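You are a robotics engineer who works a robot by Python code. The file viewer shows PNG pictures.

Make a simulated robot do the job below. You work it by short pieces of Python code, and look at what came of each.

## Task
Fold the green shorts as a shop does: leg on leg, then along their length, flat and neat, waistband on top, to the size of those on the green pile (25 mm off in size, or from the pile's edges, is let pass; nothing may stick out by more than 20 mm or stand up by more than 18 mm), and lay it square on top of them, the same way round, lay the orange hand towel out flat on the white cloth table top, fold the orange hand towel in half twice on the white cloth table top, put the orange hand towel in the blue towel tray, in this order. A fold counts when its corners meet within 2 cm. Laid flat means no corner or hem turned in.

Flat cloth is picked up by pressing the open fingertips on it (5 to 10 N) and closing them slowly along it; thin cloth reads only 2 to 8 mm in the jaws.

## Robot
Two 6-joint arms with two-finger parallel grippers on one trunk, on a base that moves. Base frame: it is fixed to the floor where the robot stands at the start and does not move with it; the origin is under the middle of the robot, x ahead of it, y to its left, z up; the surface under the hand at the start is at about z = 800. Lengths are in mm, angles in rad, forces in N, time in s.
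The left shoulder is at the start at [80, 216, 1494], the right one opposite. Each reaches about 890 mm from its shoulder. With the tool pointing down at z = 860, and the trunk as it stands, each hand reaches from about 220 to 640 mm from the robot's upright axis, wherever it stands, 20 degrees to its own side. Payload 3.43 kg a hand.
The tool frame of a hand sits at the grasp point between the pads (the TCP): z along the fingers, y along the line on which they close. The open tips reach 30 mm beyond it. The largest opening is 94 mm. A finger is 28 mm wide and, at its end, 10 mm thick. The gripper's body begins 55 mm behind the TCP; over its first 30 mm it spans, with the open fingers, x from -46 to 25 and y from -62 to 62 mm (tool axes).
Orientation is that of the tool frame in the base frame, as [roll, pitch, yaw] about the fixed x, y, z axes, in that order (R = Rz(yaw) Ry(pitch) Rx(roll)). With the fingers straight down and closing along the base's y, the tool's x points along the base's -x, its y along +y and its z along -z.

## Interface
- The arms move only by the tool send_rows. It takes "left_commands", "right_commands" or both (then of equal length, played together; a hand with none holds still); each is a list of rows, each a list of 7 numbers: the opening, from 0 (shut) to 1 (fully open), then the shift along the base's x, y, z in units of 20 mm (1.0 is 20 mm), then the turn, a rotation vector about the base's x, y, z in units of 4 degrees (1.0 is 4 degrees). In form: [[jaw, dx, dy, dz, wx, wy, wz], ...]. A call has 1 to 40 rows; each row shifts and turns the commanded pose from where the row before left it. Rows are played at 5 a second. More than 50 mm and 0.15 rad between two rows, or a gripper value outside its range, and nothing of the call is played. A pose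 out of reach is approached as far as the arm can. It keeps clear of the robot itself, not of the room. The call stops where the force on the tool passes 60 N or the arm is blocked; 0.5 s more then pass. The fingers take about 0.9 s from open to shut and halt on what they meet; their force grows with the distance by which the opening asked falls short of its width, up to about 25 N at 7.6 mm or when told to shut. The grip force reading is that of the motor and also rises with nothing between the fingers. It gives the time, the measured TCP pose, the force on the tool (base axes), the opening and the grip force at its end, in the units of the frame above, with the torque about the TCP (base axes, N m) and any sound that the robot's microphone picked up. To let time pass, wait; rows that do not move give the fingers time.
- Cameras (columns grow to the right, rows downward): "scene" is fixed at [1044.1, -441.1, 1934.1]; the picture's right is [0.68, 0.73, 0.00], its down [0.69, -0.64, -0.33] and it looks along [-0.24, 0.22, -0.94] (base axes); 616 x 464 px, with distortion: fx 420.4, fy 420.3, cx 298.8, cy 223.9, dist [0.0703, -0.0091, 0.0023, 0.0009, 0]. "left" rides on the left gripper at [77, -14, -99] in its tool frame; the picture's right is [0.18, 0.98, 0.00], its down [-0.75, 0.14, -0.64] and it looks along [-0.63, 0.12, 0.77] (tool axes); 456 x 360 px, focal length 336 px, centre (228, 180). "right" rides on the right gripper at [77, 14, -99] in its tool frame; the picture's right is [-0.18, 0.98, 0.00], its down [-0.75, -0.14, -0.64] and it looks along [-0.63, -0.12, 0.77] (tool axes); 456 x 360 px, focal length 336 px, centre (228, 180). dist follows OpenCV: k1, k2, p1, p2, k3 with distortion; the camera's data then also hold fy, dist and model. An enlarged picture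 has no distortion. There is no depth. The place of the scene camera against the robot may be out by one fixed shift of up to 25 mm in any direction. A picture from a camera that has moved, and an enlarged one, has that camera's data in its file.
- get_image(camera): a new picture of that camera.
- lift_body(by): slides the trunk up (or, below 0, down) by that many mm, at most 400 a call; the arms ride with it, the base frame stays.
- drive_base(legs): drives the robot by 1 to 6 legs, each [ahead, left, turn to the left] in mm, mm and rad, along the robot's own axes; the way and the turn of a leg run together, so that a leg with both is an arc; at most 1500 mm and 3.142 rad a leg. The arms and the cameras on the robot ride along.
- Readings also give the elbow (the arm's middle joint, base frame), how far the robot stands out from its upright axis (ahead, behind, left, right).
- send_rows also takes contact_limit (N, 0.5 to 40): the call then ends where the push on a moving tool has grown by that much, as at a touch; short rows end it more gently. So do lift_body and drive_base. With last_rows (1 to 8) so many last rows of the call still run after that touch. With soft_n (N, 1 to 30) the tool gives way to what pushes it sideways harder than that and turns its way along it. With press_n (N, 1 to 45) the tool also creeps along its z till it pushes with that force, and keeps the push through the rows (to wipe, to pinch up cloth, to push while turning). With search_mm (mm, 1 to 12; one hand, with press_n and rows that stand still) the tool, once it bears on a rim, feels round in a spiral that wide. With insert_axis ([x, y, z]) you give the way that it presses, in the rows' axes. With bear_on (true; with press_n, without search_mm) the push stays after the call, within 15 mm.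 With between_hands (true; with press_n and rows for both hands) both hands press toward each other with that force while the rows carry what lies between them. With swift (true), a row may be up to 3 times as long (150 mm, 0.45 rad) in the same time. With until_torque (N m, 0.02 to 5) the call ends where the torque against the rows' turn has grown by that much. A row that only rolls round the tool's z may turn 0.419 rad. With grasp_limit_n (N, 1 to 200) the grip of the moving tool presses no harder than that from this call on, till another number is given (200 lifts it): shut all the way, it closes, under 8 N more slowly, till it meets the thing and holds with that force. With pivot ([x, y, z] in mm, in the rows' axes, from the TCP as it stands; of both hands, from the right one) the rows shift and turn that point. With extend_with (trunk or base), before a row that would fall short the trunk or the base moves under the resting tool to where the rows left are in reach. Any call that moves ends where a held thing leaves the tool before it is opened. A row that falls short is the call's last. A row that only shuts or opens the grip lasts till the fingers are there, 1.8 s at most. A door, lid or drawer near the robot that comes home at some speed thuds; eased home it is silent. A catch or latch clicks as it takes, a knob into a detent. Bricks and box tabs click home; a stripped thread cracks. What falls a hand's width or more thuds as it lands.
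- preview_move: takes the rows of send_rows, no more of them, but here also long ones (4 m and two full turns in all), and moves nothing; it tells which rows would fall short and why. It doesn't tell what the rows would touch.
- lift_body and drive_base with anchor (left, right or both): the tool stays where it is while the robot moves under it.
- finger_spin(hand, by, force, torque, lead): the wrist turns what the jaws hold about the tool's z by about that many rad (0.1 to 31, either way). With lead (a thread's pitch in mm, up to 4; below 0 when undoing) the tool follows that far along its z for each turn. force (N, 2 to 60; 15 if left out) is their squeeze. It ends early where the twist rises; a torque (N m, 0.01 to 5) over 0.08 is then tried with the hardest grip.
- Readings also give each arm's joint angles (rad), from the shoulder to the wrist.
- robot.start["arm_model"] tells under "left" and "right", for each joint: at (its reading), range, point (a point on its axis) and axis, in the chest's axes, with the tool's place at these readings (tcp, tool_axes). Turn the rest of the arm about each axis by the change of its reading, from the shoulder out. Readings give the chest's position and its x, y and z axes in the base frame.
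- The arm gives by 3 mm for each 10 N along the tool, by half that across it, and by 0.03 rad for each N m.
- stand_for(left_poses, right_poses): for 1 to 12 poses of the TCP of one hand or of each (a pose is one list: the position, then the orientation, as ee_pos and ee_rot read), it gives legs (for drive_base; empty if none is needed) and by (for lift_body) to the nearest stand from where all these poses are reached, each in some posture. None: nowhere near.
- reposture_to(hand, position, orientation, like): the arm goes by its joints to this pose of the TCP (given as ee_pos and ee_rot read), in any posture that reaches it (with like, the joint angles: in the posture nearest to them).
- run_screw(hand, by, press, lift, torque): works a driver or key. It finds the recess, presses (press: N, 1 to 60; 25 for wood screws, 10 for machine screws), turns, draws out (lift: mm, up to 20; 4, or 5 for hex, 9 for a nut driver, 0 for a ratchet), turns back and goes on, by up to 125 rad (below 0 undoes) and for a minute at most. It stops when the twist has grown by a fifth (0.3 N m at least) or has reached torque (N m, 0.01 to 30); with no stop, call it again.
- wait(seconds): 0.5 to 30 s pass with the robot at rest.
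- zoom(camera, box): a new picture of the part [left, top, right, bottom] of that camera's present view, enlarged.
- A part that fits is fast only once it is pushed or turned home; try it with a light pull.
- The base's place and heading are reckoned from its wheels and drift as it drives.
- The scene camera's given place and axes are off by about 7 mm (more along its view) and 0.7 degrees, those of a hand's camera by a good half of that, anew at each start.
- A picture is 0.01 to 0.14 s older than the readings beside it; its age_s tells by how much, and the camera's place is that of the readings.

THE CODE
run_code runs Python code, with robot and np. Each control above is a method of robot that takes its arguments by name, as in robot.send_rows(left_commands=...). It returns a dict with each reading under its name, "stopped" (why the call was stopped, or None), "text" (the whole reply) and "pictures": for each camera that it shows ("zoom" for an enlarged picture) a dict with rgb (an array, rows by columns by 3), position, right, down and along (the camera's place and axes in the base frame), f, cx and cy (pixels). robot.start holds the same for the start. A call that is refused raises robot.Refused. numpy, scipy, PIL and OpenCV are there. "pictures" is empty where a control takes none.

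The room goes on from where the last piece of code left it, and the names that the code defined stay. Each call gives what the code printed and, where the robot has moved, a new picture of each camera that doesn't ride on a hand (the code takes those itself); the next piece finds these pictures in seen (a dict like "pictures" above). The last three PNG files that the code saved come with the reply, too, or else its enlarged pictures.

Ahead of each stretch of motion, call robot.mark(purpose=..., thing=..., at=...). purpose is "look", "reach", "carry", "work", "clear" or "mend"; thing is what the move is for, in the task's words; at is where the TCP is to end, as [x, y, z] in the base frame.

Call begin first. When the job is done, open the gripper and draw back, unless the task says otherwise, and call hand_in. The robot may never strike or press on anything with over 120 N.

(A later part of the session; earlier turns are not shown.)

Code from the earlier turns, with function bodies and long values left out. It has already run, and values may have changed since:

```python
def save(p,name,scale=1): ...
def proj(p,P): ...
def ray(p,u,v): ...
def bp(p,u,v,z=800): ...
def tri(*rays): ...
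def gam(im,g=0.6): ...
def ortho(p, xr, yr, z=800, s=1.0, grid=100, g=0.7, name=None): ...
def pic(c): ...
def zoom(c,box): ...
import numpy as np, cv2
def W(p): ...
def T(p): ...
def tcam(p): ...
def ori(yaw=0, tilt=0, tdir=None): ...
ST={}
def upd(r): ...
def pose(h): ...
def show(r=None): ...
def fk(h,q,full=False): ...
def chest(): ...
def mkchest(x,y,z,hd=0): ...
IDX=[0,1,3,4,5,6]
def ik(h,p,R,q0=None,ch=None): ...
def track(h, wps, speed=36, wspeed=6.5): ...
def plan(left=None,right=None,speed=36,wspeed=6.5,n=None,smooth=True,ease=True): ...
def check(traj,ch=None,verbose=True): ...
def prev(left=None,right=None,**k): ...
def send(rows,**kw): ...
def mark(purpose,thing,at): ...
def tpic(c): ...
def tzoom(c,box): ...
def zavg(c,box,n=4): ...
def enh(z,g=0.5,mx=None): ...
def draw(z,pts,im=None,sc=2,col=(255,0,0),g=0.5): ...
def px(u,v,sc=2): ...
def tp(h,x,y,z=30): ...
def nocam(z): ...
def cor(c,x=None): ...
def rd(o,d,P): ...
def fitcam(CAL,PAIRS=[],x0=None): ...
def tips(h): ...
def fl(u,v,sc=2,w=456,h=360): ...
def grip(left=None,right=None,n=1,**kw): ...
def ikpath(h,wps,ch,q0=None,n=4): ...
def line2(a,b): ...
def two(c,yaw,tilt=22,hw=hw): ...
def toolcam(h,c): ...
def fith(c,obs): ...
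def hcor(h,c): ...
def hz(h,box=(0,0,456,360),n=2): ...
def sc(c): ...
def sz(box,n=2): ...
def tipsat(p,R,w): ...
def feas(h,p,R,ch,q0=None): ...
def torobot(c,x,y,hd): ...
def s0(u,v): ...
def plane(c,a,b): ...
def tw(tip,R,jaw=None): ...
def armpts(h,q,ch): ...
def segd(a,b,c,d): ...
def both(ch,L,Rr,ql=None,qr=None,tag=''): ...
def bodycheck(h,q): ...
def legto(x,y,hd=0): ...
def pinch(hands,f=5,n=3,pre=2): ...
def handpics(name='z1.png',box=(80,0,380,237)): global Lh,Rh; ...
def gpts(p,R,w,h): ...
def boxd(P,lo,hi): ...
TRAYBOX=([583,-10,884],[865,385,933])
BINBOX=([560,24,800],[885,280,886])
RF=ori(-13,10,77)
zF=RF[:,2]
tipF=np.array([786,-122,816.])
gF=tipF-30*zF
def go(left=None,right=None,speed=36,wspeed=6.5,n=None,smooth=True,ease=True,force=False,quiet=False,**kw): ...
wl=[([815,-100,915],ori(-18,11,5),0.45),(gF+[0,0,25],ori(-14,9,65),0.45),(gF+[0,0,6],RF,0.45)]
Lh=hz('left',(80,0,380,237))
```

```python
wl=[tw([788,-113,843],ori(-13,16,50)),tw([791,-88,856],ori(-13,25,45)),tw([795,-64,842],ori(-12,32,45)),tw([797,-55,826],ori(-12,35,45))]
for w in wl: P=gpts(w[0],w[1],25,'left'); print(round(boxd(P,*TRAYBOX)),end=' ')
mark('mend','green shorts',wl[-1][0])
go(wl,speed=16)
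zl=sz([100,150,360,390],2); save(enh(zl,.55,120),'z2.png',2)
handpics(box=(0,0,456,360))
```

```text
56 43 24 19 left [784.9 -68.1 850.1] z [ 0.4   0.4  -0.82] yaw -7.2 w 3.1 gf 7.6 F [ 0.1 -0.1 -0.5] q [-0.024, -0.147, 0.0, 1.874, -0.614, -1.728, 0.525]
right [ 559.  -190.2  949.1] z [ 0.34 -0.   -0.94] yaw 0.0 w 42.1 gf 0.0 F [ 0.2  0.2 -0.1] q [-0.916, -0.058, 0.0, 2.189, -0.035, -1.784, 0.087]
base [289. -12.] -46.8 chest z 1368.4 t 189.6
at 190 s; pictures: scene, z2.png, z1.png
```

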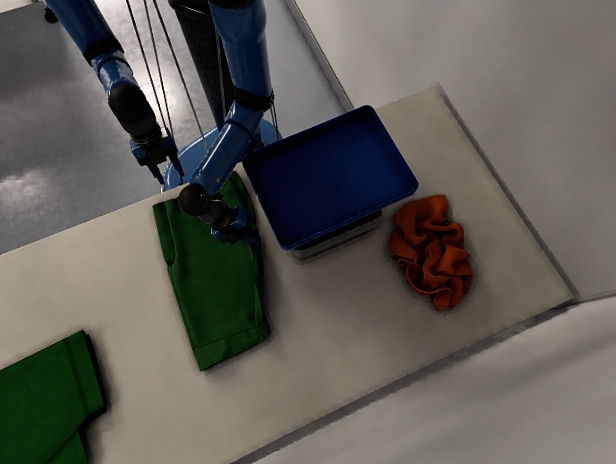

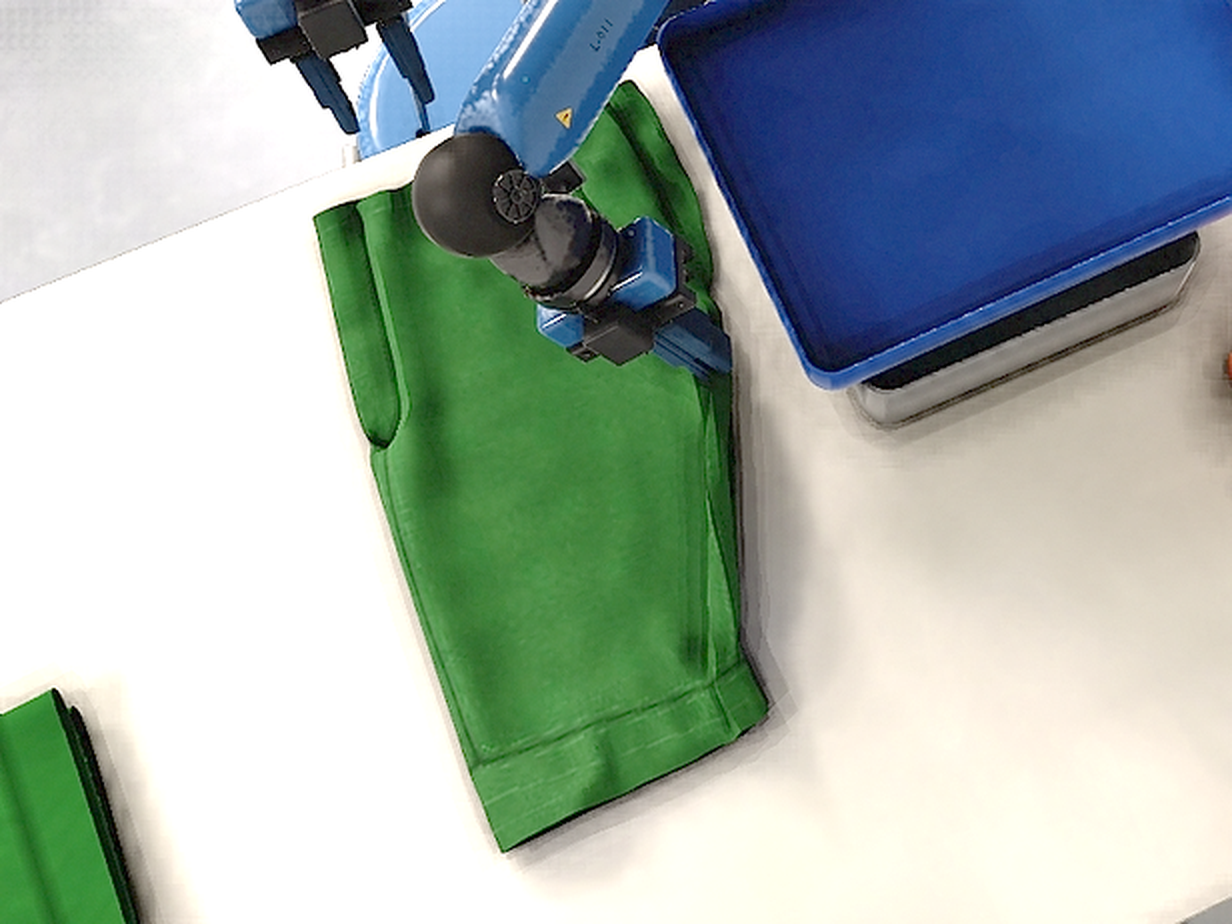

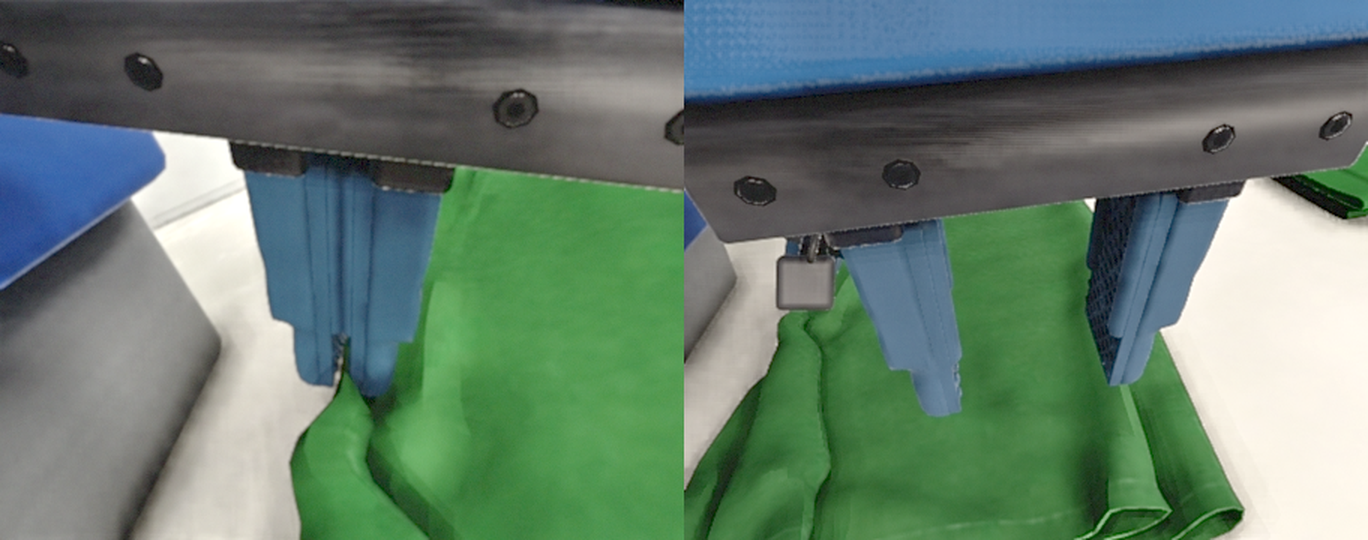

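```python
pl,Rl=pose('left')
go([(pl+[0,4,0],None,0),(pl+[0,4,0],None,0.22),(pl+[0,4,0],None,0.22)],n=3,ease=False,quiet=True)
mark('mend','green shorts',[985,-90,950])
wl=[(pl+[0,-6,50],ori(-12,30,35),0.3),([900,-60,960],ori(-20,20,0),0.45),([1000,-20,965],ori(-30,18,-20),0.45)]
go(wl,speed=30)
zl=sz([100,150,360,390],3); save(enh(zl,.55,120),'z2.png',2)
ortho(dict(zl,rgb=enh(zl,.55,120)),(500,1100),(-400,50),808,1.8,grid=50,g=1,name='o.png');
handpics(box=(0,0,456,360))
```

```text
left [998.5 -18.4 965.9] z [ 0.29 -0.1  -0.95] yaw -29.3 w 41.8 gf 0.2 F [0.1 0.4 0.6] q [0.653, 0.321, 0.0, 1.766, 0.056, -1.777, -0.335]
right [ 559.2 -190.   949. ] z [ 0.34 -0.   -0.94] yaw 0.0 w 42.1 gf 0.1 F [0.  0.2 0.6] q [-0.916, -0.058, 0.0, 2.189, -0.035, -1.784, 0.087]
base [289. -12.] -46.8 chest z 1368.3 t 202.6
at 203 s; pictures: scene, z2.png, o.png, z1.png
```

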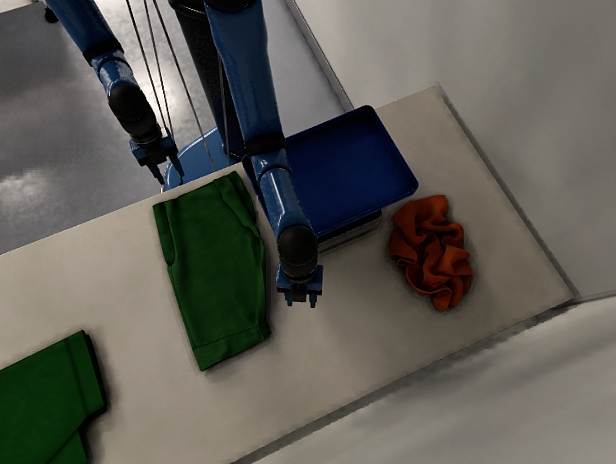

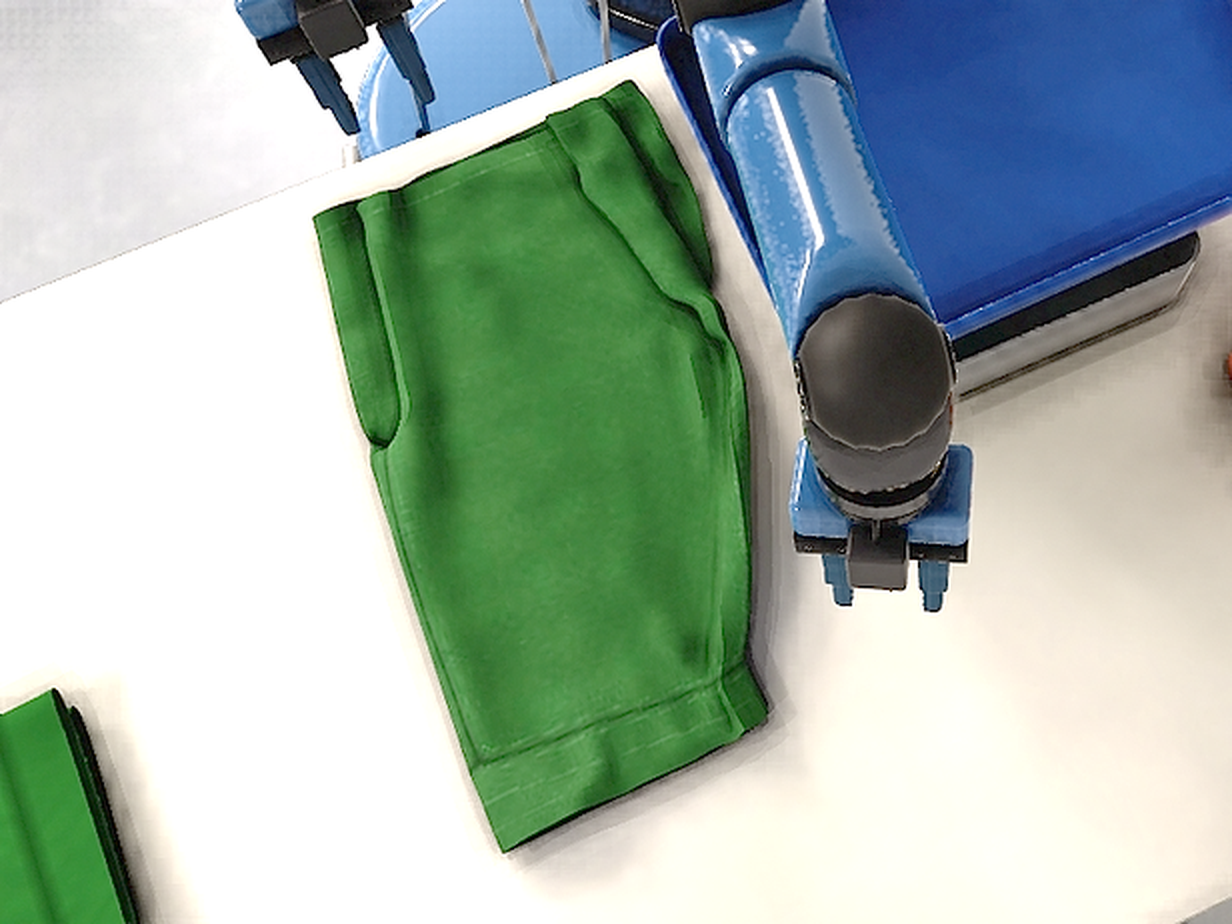

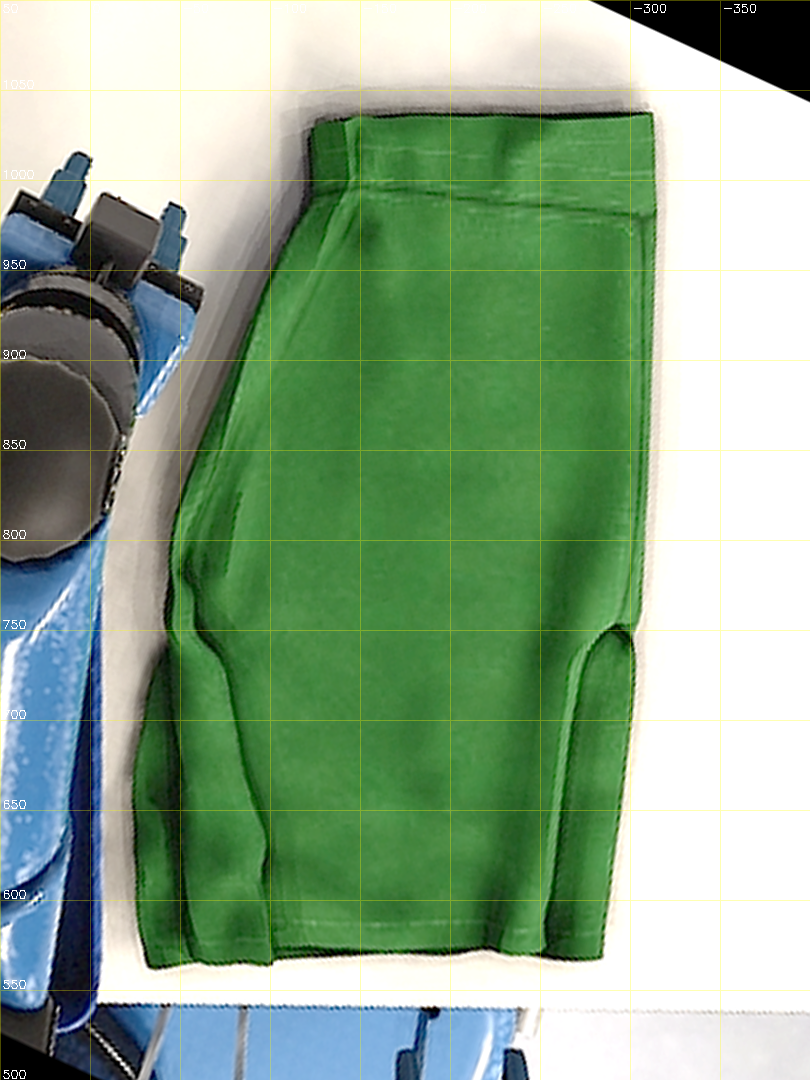

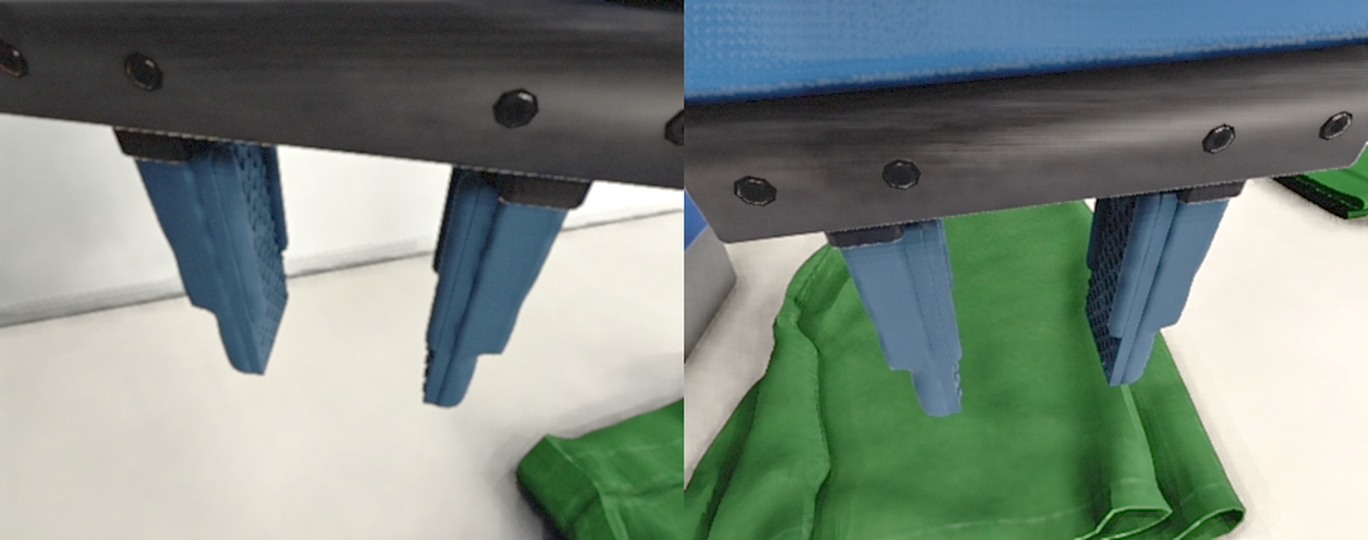

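```python
a=sz([215,280,295,340],3); save(enh(a,.6,80),'z1.png',2); Sw=a
Lh=hz('left',(0,0,200,158),3); save(enh(Lh,0.5,130)[::-1,::-1],'z2.png',2)
Rh=hz('right',(230,0,456,178),3); save(enh(Rh,0.6,150)[::-1,::-1],'z3.png',2)
```

```text
at 203 s; pictures: z1.png, z2.png, z3.png
```

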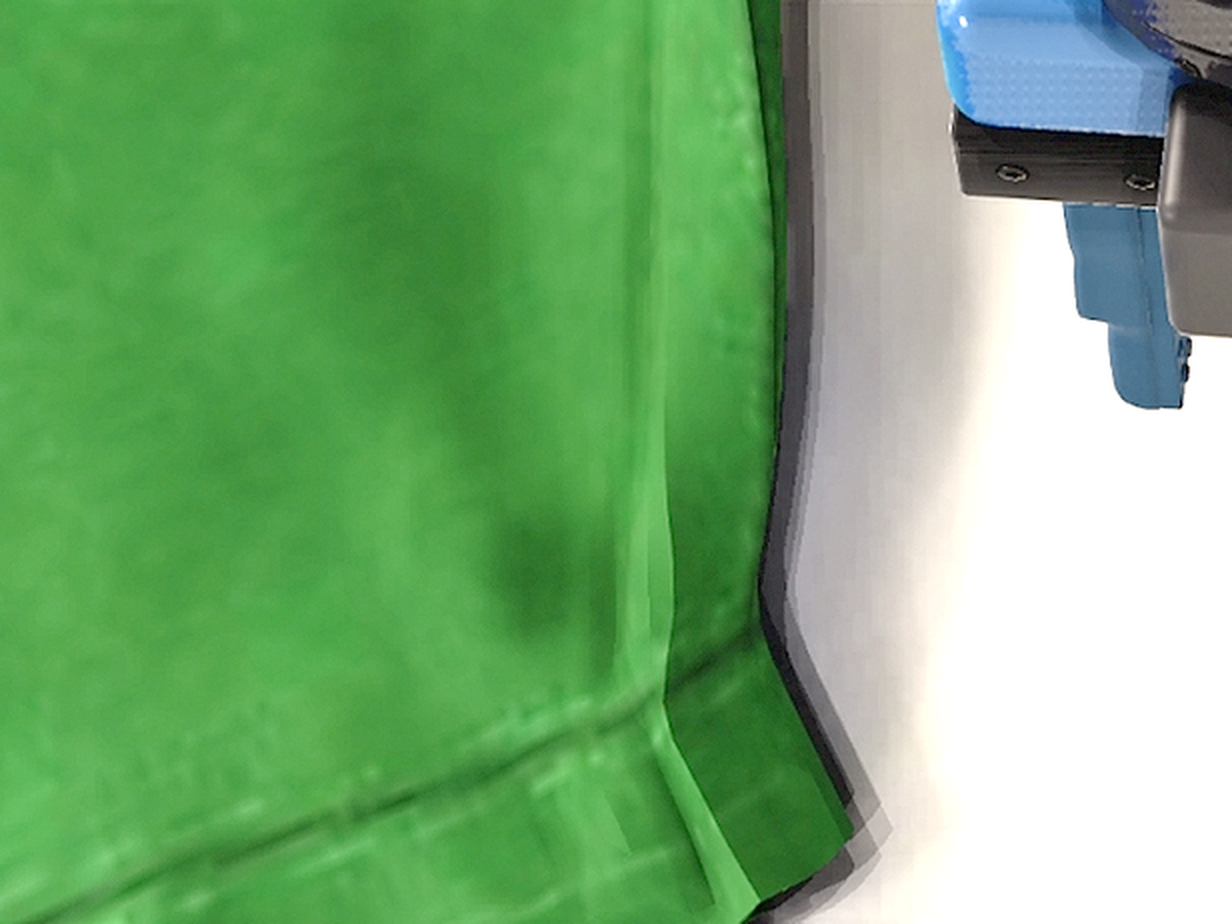

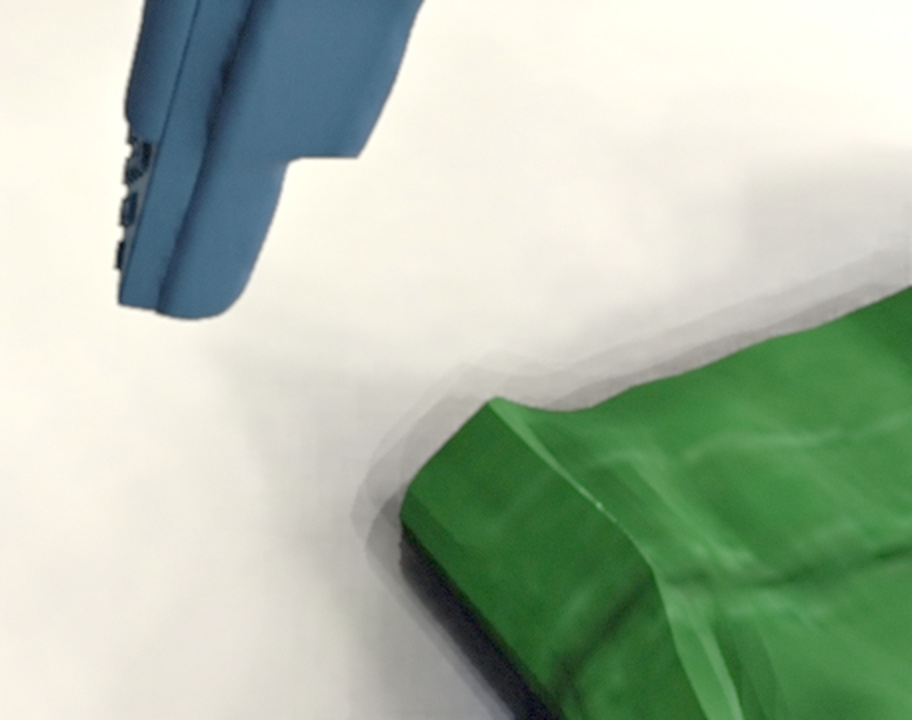

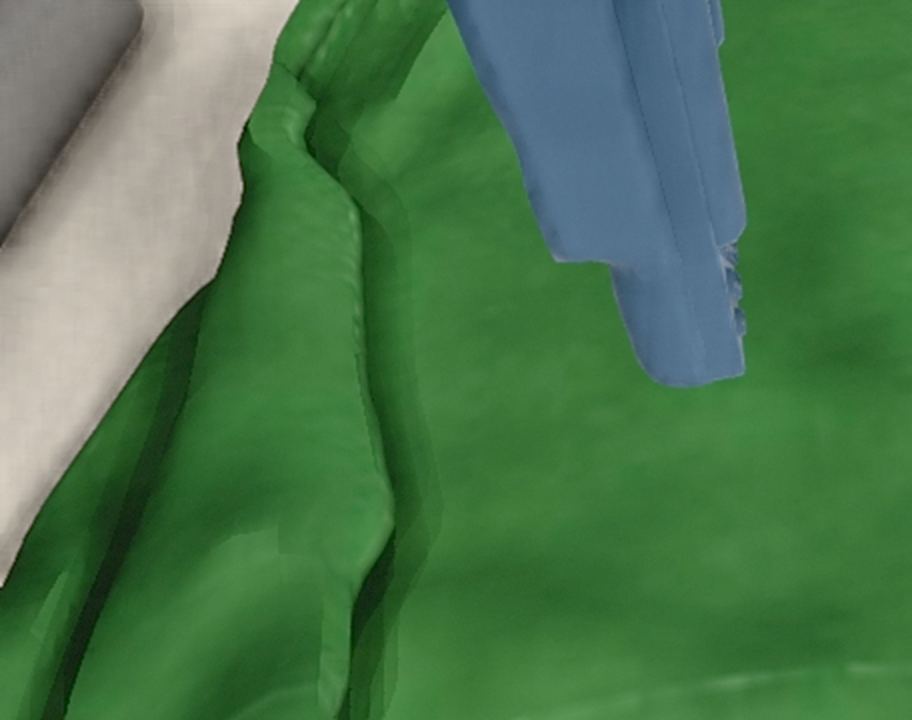

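```python
for nm,a,b in[('ridge top',(757,903),(495,398)),('ridge junction',(665,692),(655,570)),('seam top',(850,835),(402,515)),('seam junction',(758,628),(555,690))]:
    X,e=tri(ray(Sw,*px(*a)),ray(Lh,*fl(*b))); print(nm,X.round(0),e)
a=sz([195,160,275,220],3); save(enh(a,.6,80),'z1.png',2); Sh=a
Rh=hz('right',(0,0,456,360),3); save(enh(Rh,0.6,150)[::-1,::-1],'z3.png',2)
```

```text
ridge top [1036. -139.  823.] [2.1, 2.1]
ridge junction [1000. -139.  826.] [2.7, 2.7]
seam top [1031. -121.  807.] [2.4, 2.4]
seam junction [ 995. -122.  812.] [2.9, 2.9]
at 203 s; pictures: z1.png, z3.png
```

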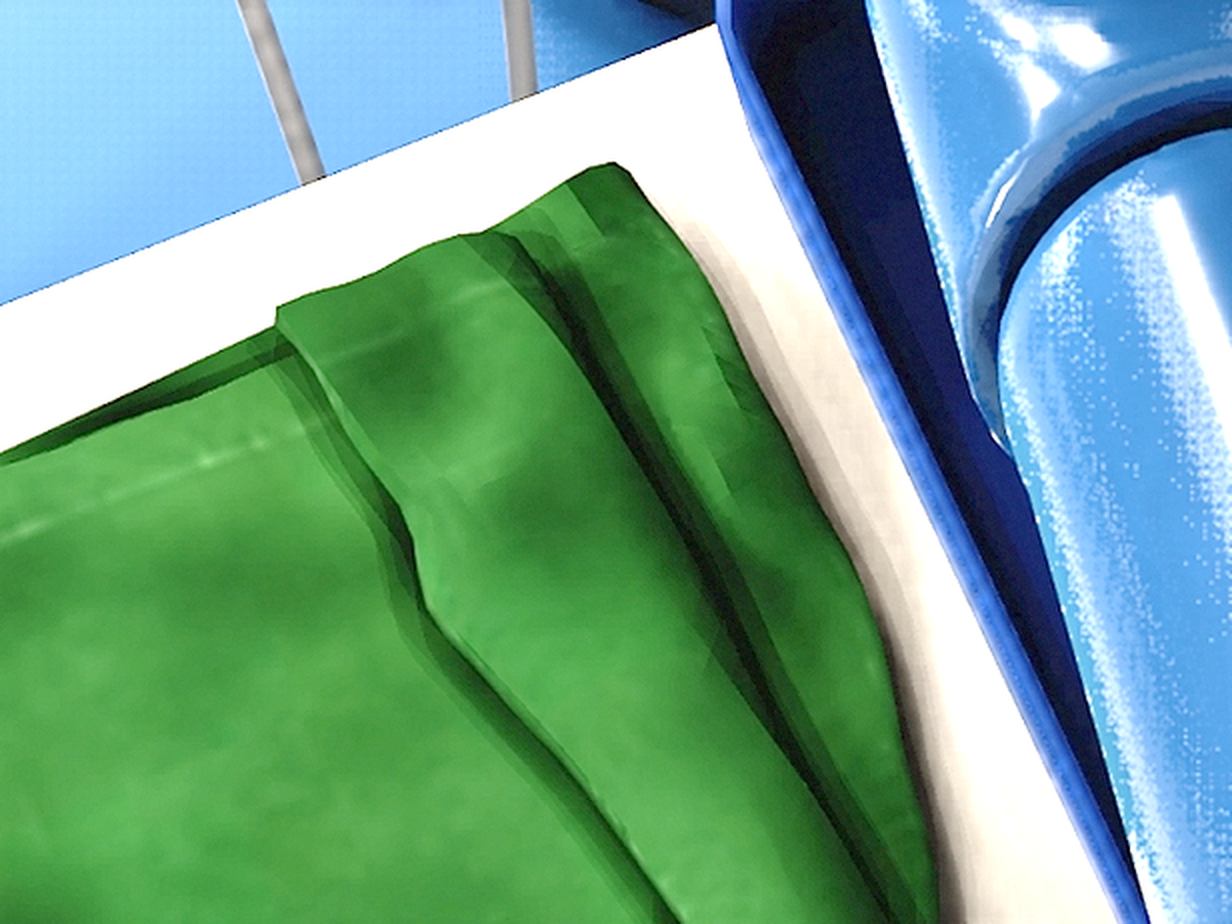

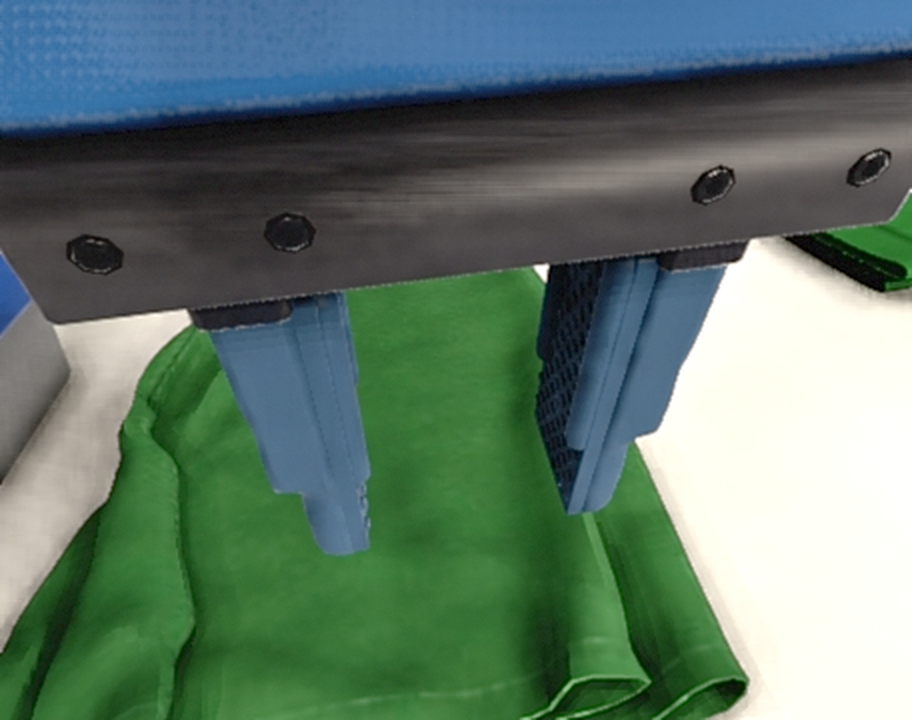

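```python
print([bp(Sh,*px(*uv),815).round(0) for uv in[(277,310),(400,510),(428,608),(620,830)]],[bp(Rh,*fl(*uv),815).round(0) for uv in[(175,680),(195,620),(178,470)]])
RF=ori(0,11,90); zF=RF[:,2]; tipF=np.array([606,-85,814.]); gF=tipF-30*zF
for w in (tw(tipF,RF),tw([606,-22,820],ori(0,36,80))): P=gpts(w[0],w[1],40,'right'); print(round(boxd(P,*TRAYBOX)),round(boxd(P,*BINBOX)))
mark('mend','green shorts',gF)
wr=[([590,-130,905],ori(0,14,60),0.42),(gF+[0,-3,22],ori(0,13,85),0.42),(gF+[0,0,7],RF,0.42)]
go(right=wr,speed=24)
Rh=hz('right',(80,0,380,237)); save(draw(Rh,tipsat(gF,RF,40))[::-1,::-1],'z1.png')
```

```text
[array([ 569., -101.,  815.]), array([616., -95., 815.]), array([636., -97., 815.]), array([692., -82., 815.])] [array([615., -93., 815.]), array([639., -96., 815.]), array([734., -74., 815.])]
30 68
11 21
right n 8 maxerr 0.0 at 6 qend [-1.03  0.21  0.    1.57  0.19 -1.74  0.25] maxdq 0.1
Traceback (most recent call last):
  File "code79", line 7, in <module>
    go(right=wr,speed=24)
    ~~^^^^^^^^^^^^^^^^^^^
  File "code73", line 7, in go
    check(traj); raise RuntimeError('nothing moved: '+t[:700])
                 ^^^^^^^^^^^^^^^^^^^^^^^^^^^^^^^^^^^^^^^^^^^^^
RuntimeError: nothing moved: right hand would fall short: row 7, 8 (row 7: the arm would meet the robot's body; short by 15.0 mm and 0.017 rad; no clear posture reaches the last pose from here; it does with the base 0.0 mm ahead and 100.0 to the left; it does with the tool turned by [0.227, 0.105, 0.035] rad about the base axes; with extend_with the robot looks for a place from which the rows are in reach)
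at 203 s; pictures: scene
```

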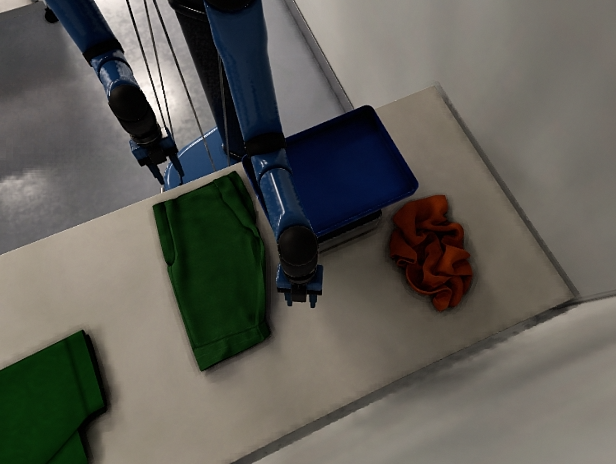

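```python
c1=mkchest(300,-290,1368,-20)
for w in (tw(tipF,RF),tw([606,-22,820],ori(0,36,80)),tw([1015,-217,802],ori(90,0)),tw([790,-217,1000],ori(90,30,0))): 
    e,q=feas('left',w[0],w[1],c1); print(round(e),q[IDX].round(2),armpts('left',q,c1)[1].round())
mark('mend','green shorts',gF)
r=upd(robot.drive_base(legs=[legto(297,-280,-20)])); show(r)
wl=[([760,-75,965],ori(0,20,10),0.42),([640,-92,900],ori(0,12,50),0.42),(gF+[0,-3,20],ori(0,12,85),0.42),(gF+[0,0,7],RF,0.42)]
wr=[([640,-400,940],ori(35,18,20),0.5)]
prev(wl,wr,speed=30)
```

```text
0 [ 0.25 -0.56  2.26 -0.19 -1.71  0.07] [ 288.  -99. 1042.]
0 [ 0.03 -0.61  2.17 -0.62 -1.65  0.29] [ 280.  -60. 1050.]
0 [ 0.17  0.72  0.7  -0.   -1.42  1.75] [ 711. -162. 1120.]
0 [-0.08 -0.11  2.47 -0.22 -1.87  1.88] [ 445. -113. 1004.]
left [933.5  32.2 966.5] z [ 0.31  0.04 -0.95] yaw -2.6 w 41.8 gf 0.1 F [-0.7  0.3  0.6] q [0.651, 0.319, 0.0, 1.768, 0.054, -1.777, -0.333]
right [ 617.9 -317.3  949.3] z [ 0.3   0.15 -0.94] yaw 26.5 w 42.1 gf 0.0 F [ 0.4  0.4 -0.3] q [-0.916, -0.058, 0.0, 2.189, -0.035, -1.784, 0.087]
base [ 294. -279.] -20.0 chest z 1369.2 t 205.0
left n 15 maxerr 0.0 at 3 qend [ 0.21 -0.55  0.    2.27 -0.19 -1.74  0.11] maxdq 0.1
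right n 15 maxerr 0.0 at 13 qend [-0.66 -0.09  0.    2.19  0.01 -1.79 -0.3 ] maxdq 0.03
15 rows; every row is in reach
at 205 s; pictures: scene
```

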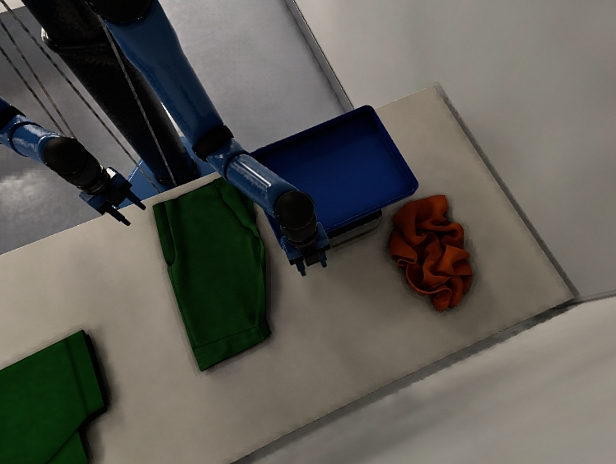

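```python
wl=[([915,-85,975],ori(0,18,10),0.42),([650,-100,920],ori(0,12,50),0.42),(gF+[0,-3,25],ori(0,12,85),0.42),(gF+[0,0,7],RF,0.42)]
wr=[([640,-480,940],ori(35,18,20),0.5)]
rows,traj=plan(wl,wr,speed=30)
print([round(boxd(gpts(p,R,40,'left'),*TRAYBOX)) for p,R in zip(*traj['left'])])
go(wl,wr,speed=30)
Lh=hz('left',(80,0,380,237)); save(draw(Lh,tipsat(gF,RF,40))[::-1,::-1],'z1.png')
a=sz([150,130,290,235],2); save(draw(a,tips('left'),g=.55),'z2.png')
```

```text
[59, 58, 59, 55, 54, 55, 46, 45, 44, 44, 45, 47, 48, 50, 51, 50, 38, 33, 30]
left [605.9 -88.6 851.8] z [ 0.01  0.19 -0.98] yaw -0.1 w 39.7 gf 0.0 F [ 0.1 -0.5  1. ] q [0.215, -0.557, 0.0, 2.281, -0.192, -1.744, 0.105]
right [ 640.4 -477.5  939.6] z [ 0.29  0.11 -0.95] yaw 34.3 w 46.9 gf 0.0 F [ 0.1 -0.2  0.4] q [-0.389, -0.126, 0.0, 2.234, 0.099, -1.806, -0.534]
base [ 294. -279.] -20.0 chest z 1368.8 t 209.6
at 210 s; pictures: scene, z1.png, z2.png
```

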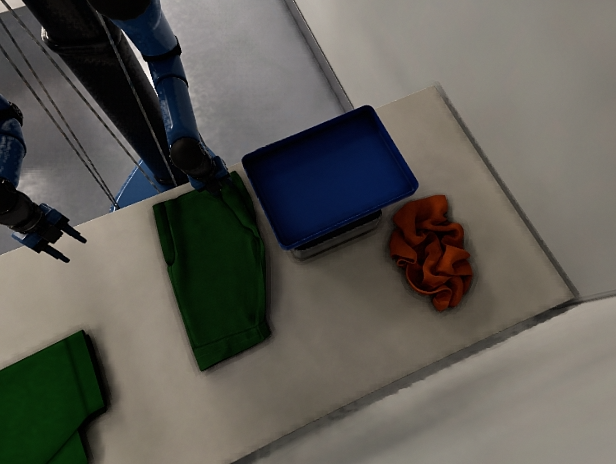

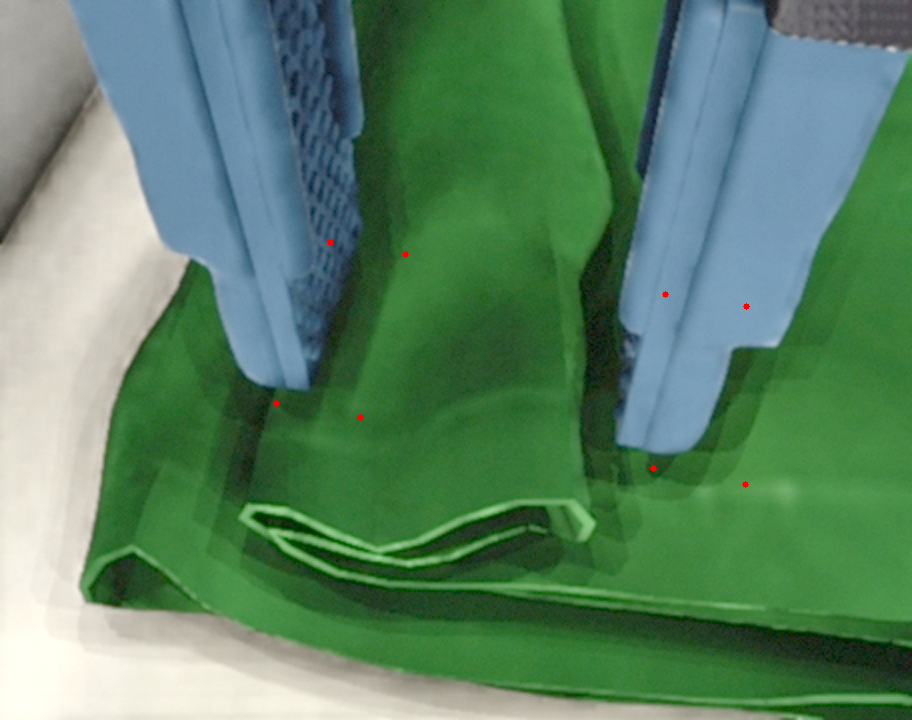

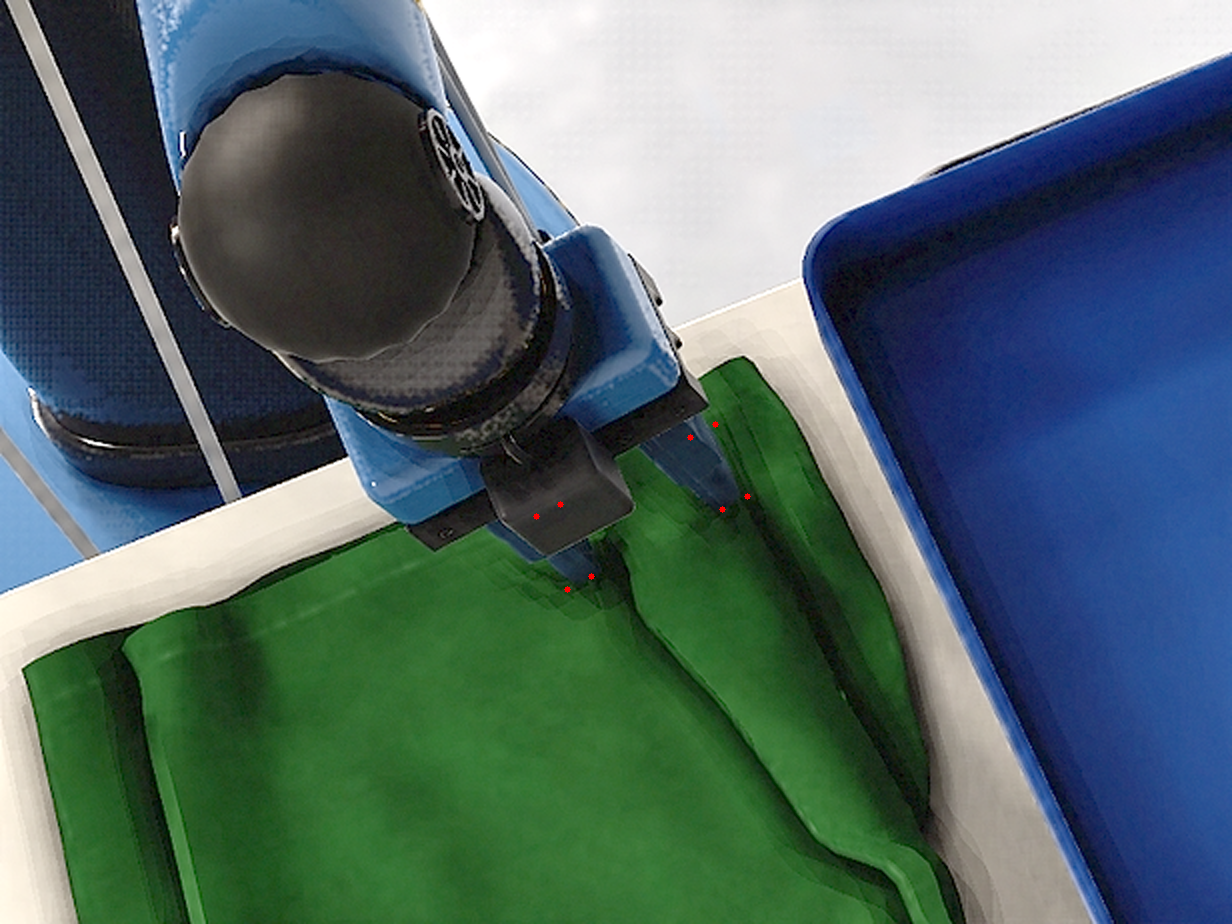

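```python
go([([604,-90,843],RF,0.42)],speed=5,ease=False,quiet=True)
grip(left=0,n=2)
Lh=hz('left',(80,0,380,237)); save(enh(Lh,.55)[::-1,::-1],'z1.png',2)
```

```text
left [603.5 -90.5 842.5] z [-0.    0.19 -0.98] yaw 0.4 w 3.9 gf 7.7 F [0.4 0.8 1.1] q [0.195, -0.555, 0.0, 2.248, -0.195, -1.726, 0.136]
right [ 640.3 -477.4  939.6] z [ 0.29  0.11 -0.95] yaw 34.3 w 46.9 gf 0.1 F [-0.5  0.3 -0.6] q [-0.389, -0.127, 0.0, 2.234, 0.099, -1.805, -0.534]
base [ 294. -279.] -20.0 chest z 1368.8 t 220.4
at 220 s; pictures: scene, z1.png
```

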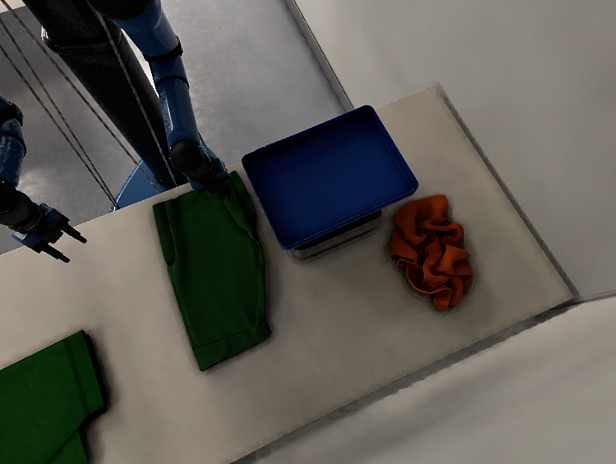

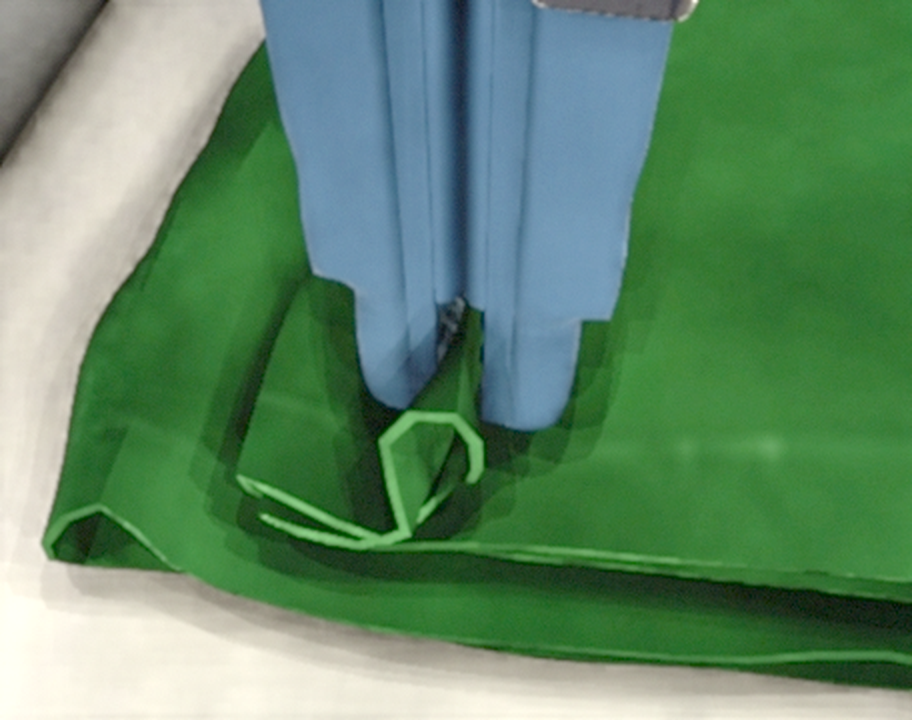

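```python
wl=[tw([604,-80,838],ori(0,17,35)),tw([604,-60,848],ori(0,32,18)),tw([604,-38,840],ori(0,42,10)),tw([604,-25,829],ori(0,45,8))]
rows,traj=plan(wl,speed=14)
print([round(boxd(gpts(p,R,22,'left'),*TRAYBOX)) for p,R in zip(*traj['left'])],[round(boxd(gpts(p,R,22,'left'),*BINBOX)) for p,R in zip(*traj['left'])])
mark('mend','green shorts',wl[-1][0])
go(wl,speed=14)
Lh=hz('left'); save(enh(Lh,.55)[::-1,::-1],'z1.png',2)
zl=sz([100,150,360,390],2); save(enh(zl,.55,120),'z2.png',2)
```

```text
[30, 29, 26, 23, 18, 12, 9, 14, 7, 5, 7] [68, 68, 68, 67, 62, 57, 50, 40, 29, 22, 21]
left n 10 maxerr 8.0 at 10 qend [ 1.87 -0.85  0.    2.21  0.78 -1.28 -1.72] maxdq 0.93
Traceback (most recent call last):
  File "code83", line 6, in <module>
    go(wl,speed=14)
    ~~^^^^^^^^^^^^^
  File "code73", line 7, in go
    check(traj); raise RuntimeError('nothing moved: '+t[:700])
                 ^^^^^^^^^^^^^^^^^^^^^^^^^^^^^^^^^^^^^^^^^^^^^
RuntimeError: nothing moved: left hand would fall short: row 4, 5, 6, 7, 8, 9, 10 (row 4: the arm would meet the robot's body; short by 8.0 mm and 0.087 rad; another posture of the arm reaches the last pose; with extend_with the robot looks for a place from which the rows are in reach)
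at 220 s; pictures: scene
```

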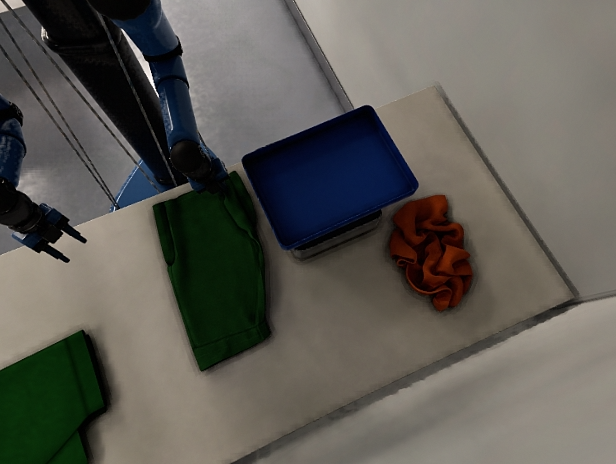

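```python
wl=[tw([604,-79,838],ori(0,16,90)),tw([604,-60,848],ori(0,25,90)),tw([604,-38,838],ori(0,33,90)),tw([604,-23,824],ori(0,37,90))]
rows,traj=plan(wl,speed=14)
print([round(boxd(gpts(p,R,22,'left'),*TRAYBOX)) for p,R in zip(*traj['left'])])
go(wl,speed=14)
Lh=hz('left'); save(enh(Lh,.55)[::-1,::-1],'z1.png',2)
zl=sz([100,150,360,390],2); save(enh(zl,.55,120),'z2.png',2)
```

```text
[30, 31, 32, 33, 34, 25, 21, 17, 15]
left [603.6 -42.  847.5] z [-0.   0.6 -0.8] yaw -0.2 w 4.4 gf 7.7 F [ 0.2 -0.3  0. ] q [-0.002, -0.529, 0.0, 2.138, -0.614, -1.812, 0.262]
right [ 640.3 -477.5  939.5] z [ 0.29  0.11 -0.95] yaw 34.3 w 46.9 gf 0.1 F [-0.2  0.9  0.2] q [-0.389, -0.127, 0.0, 2.234, 0.099, -1.805, -0.534]
base [ 294. -279.] -20.0 chest z 1368.9 t 222.4
at 222 s; pictures: scene, z1.png, z2.png
```

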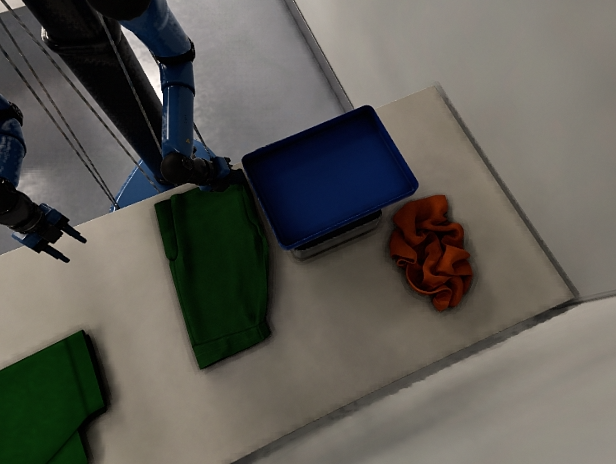

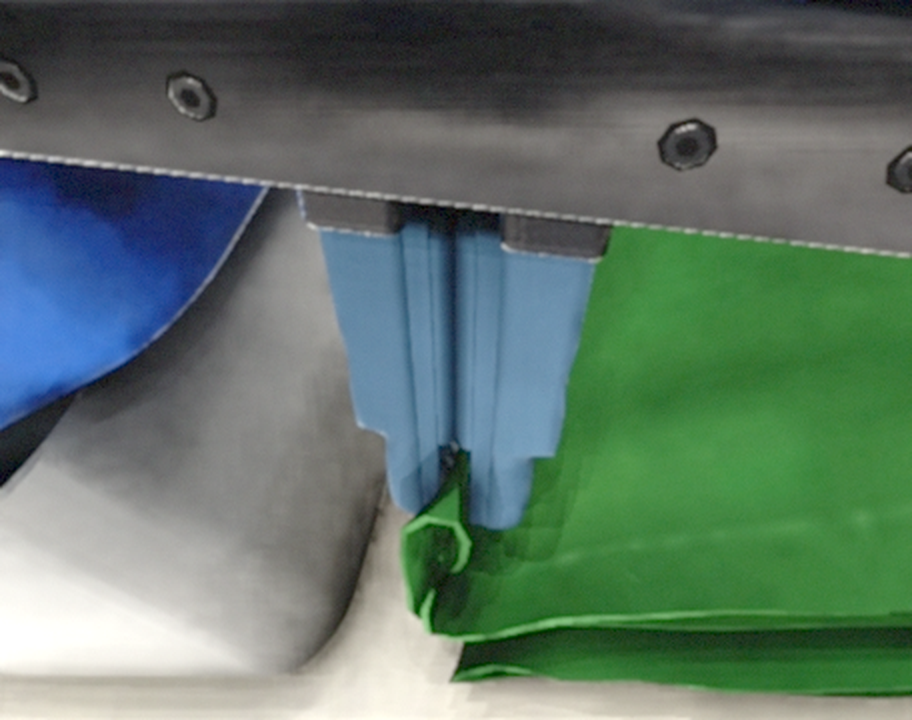

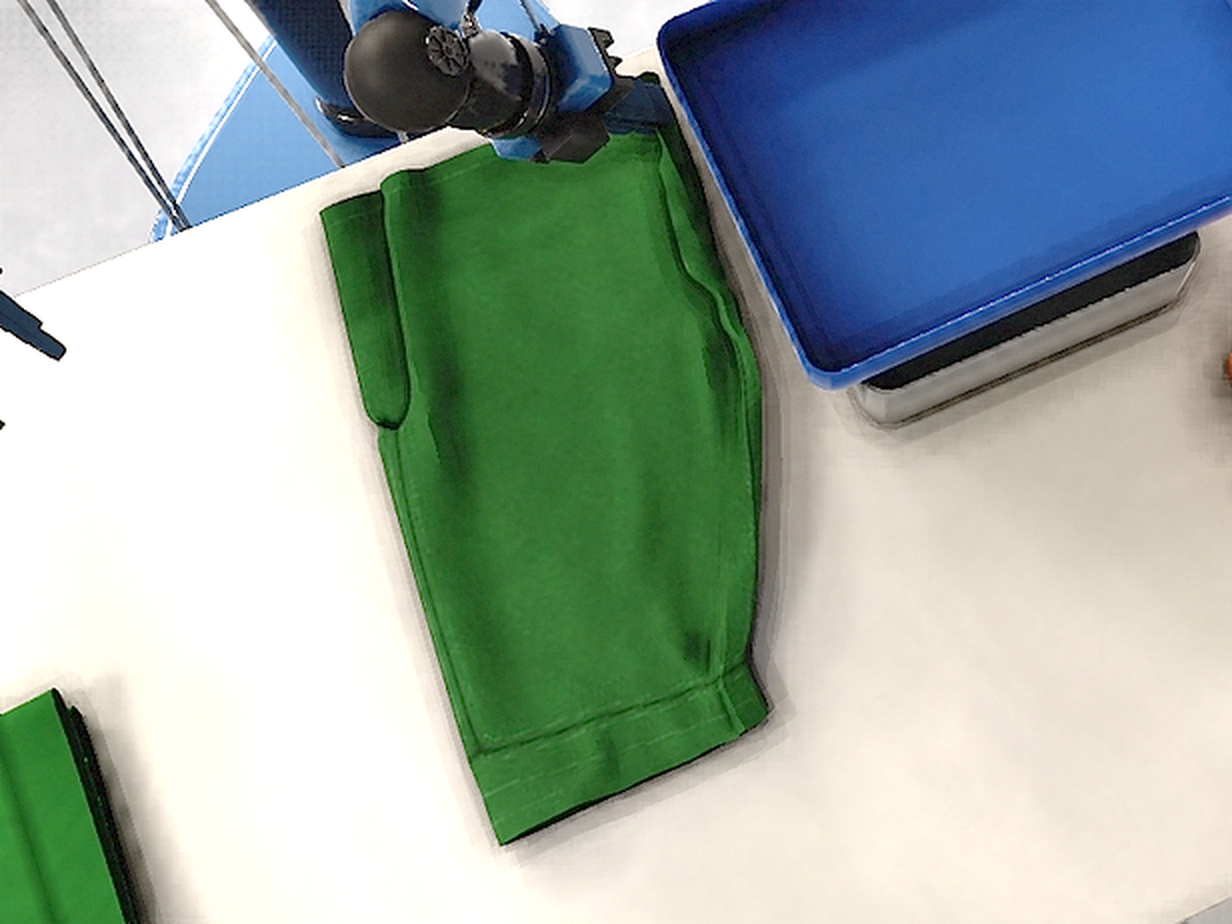

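```python
Si=sz([135,175,235,250],3)
ortho(dict(zl,rgb=enh(zl,.55,120)),(500,1100),(-400,50),808,1.8,grid=50,g=1,name='o.png');
RI=ori(0,14,90); zI=RI[:,2]; tipI=np.array([590,-230,813.]); gI=tipI-30*zI
mark('mend','green shorts',gI)
wr=[([600,-330,915],ori(15,16,60),0.42),(gI+[-3,-8,35],ori(0,17,85),0.42)]
prev(right=wr,speed=26); prev(right=wr+[(gI,RI)],speed=26)
```

```text
right n 12 maxerr 0.0 at 0 qend [-0.98  0.    0.    1.89  0.23 -1.7   0.67] maxdq 0.12
12 rows; every row is in reach
right n 13 maxerr 0.0 at 12 qend [-1.    0.04  0.    1.75  0.19 -1.64  0.68] maxdq 0.13
13 rows; right hand would fall short: row 13 (row 13: the arm would meet the robot's body; short by 11.0 mm and 0.017 rad; no clear posture reaches the last pose from here; it does with the base 71.0 mm ahead and 71.0 to the left; it does with the tool turned by [0.087, 0.244, 0.07] rad about the base axes; with extend_with the robot looks for a place from which the rows are in reach)
at 222 s; pictures: scene, o.png
```

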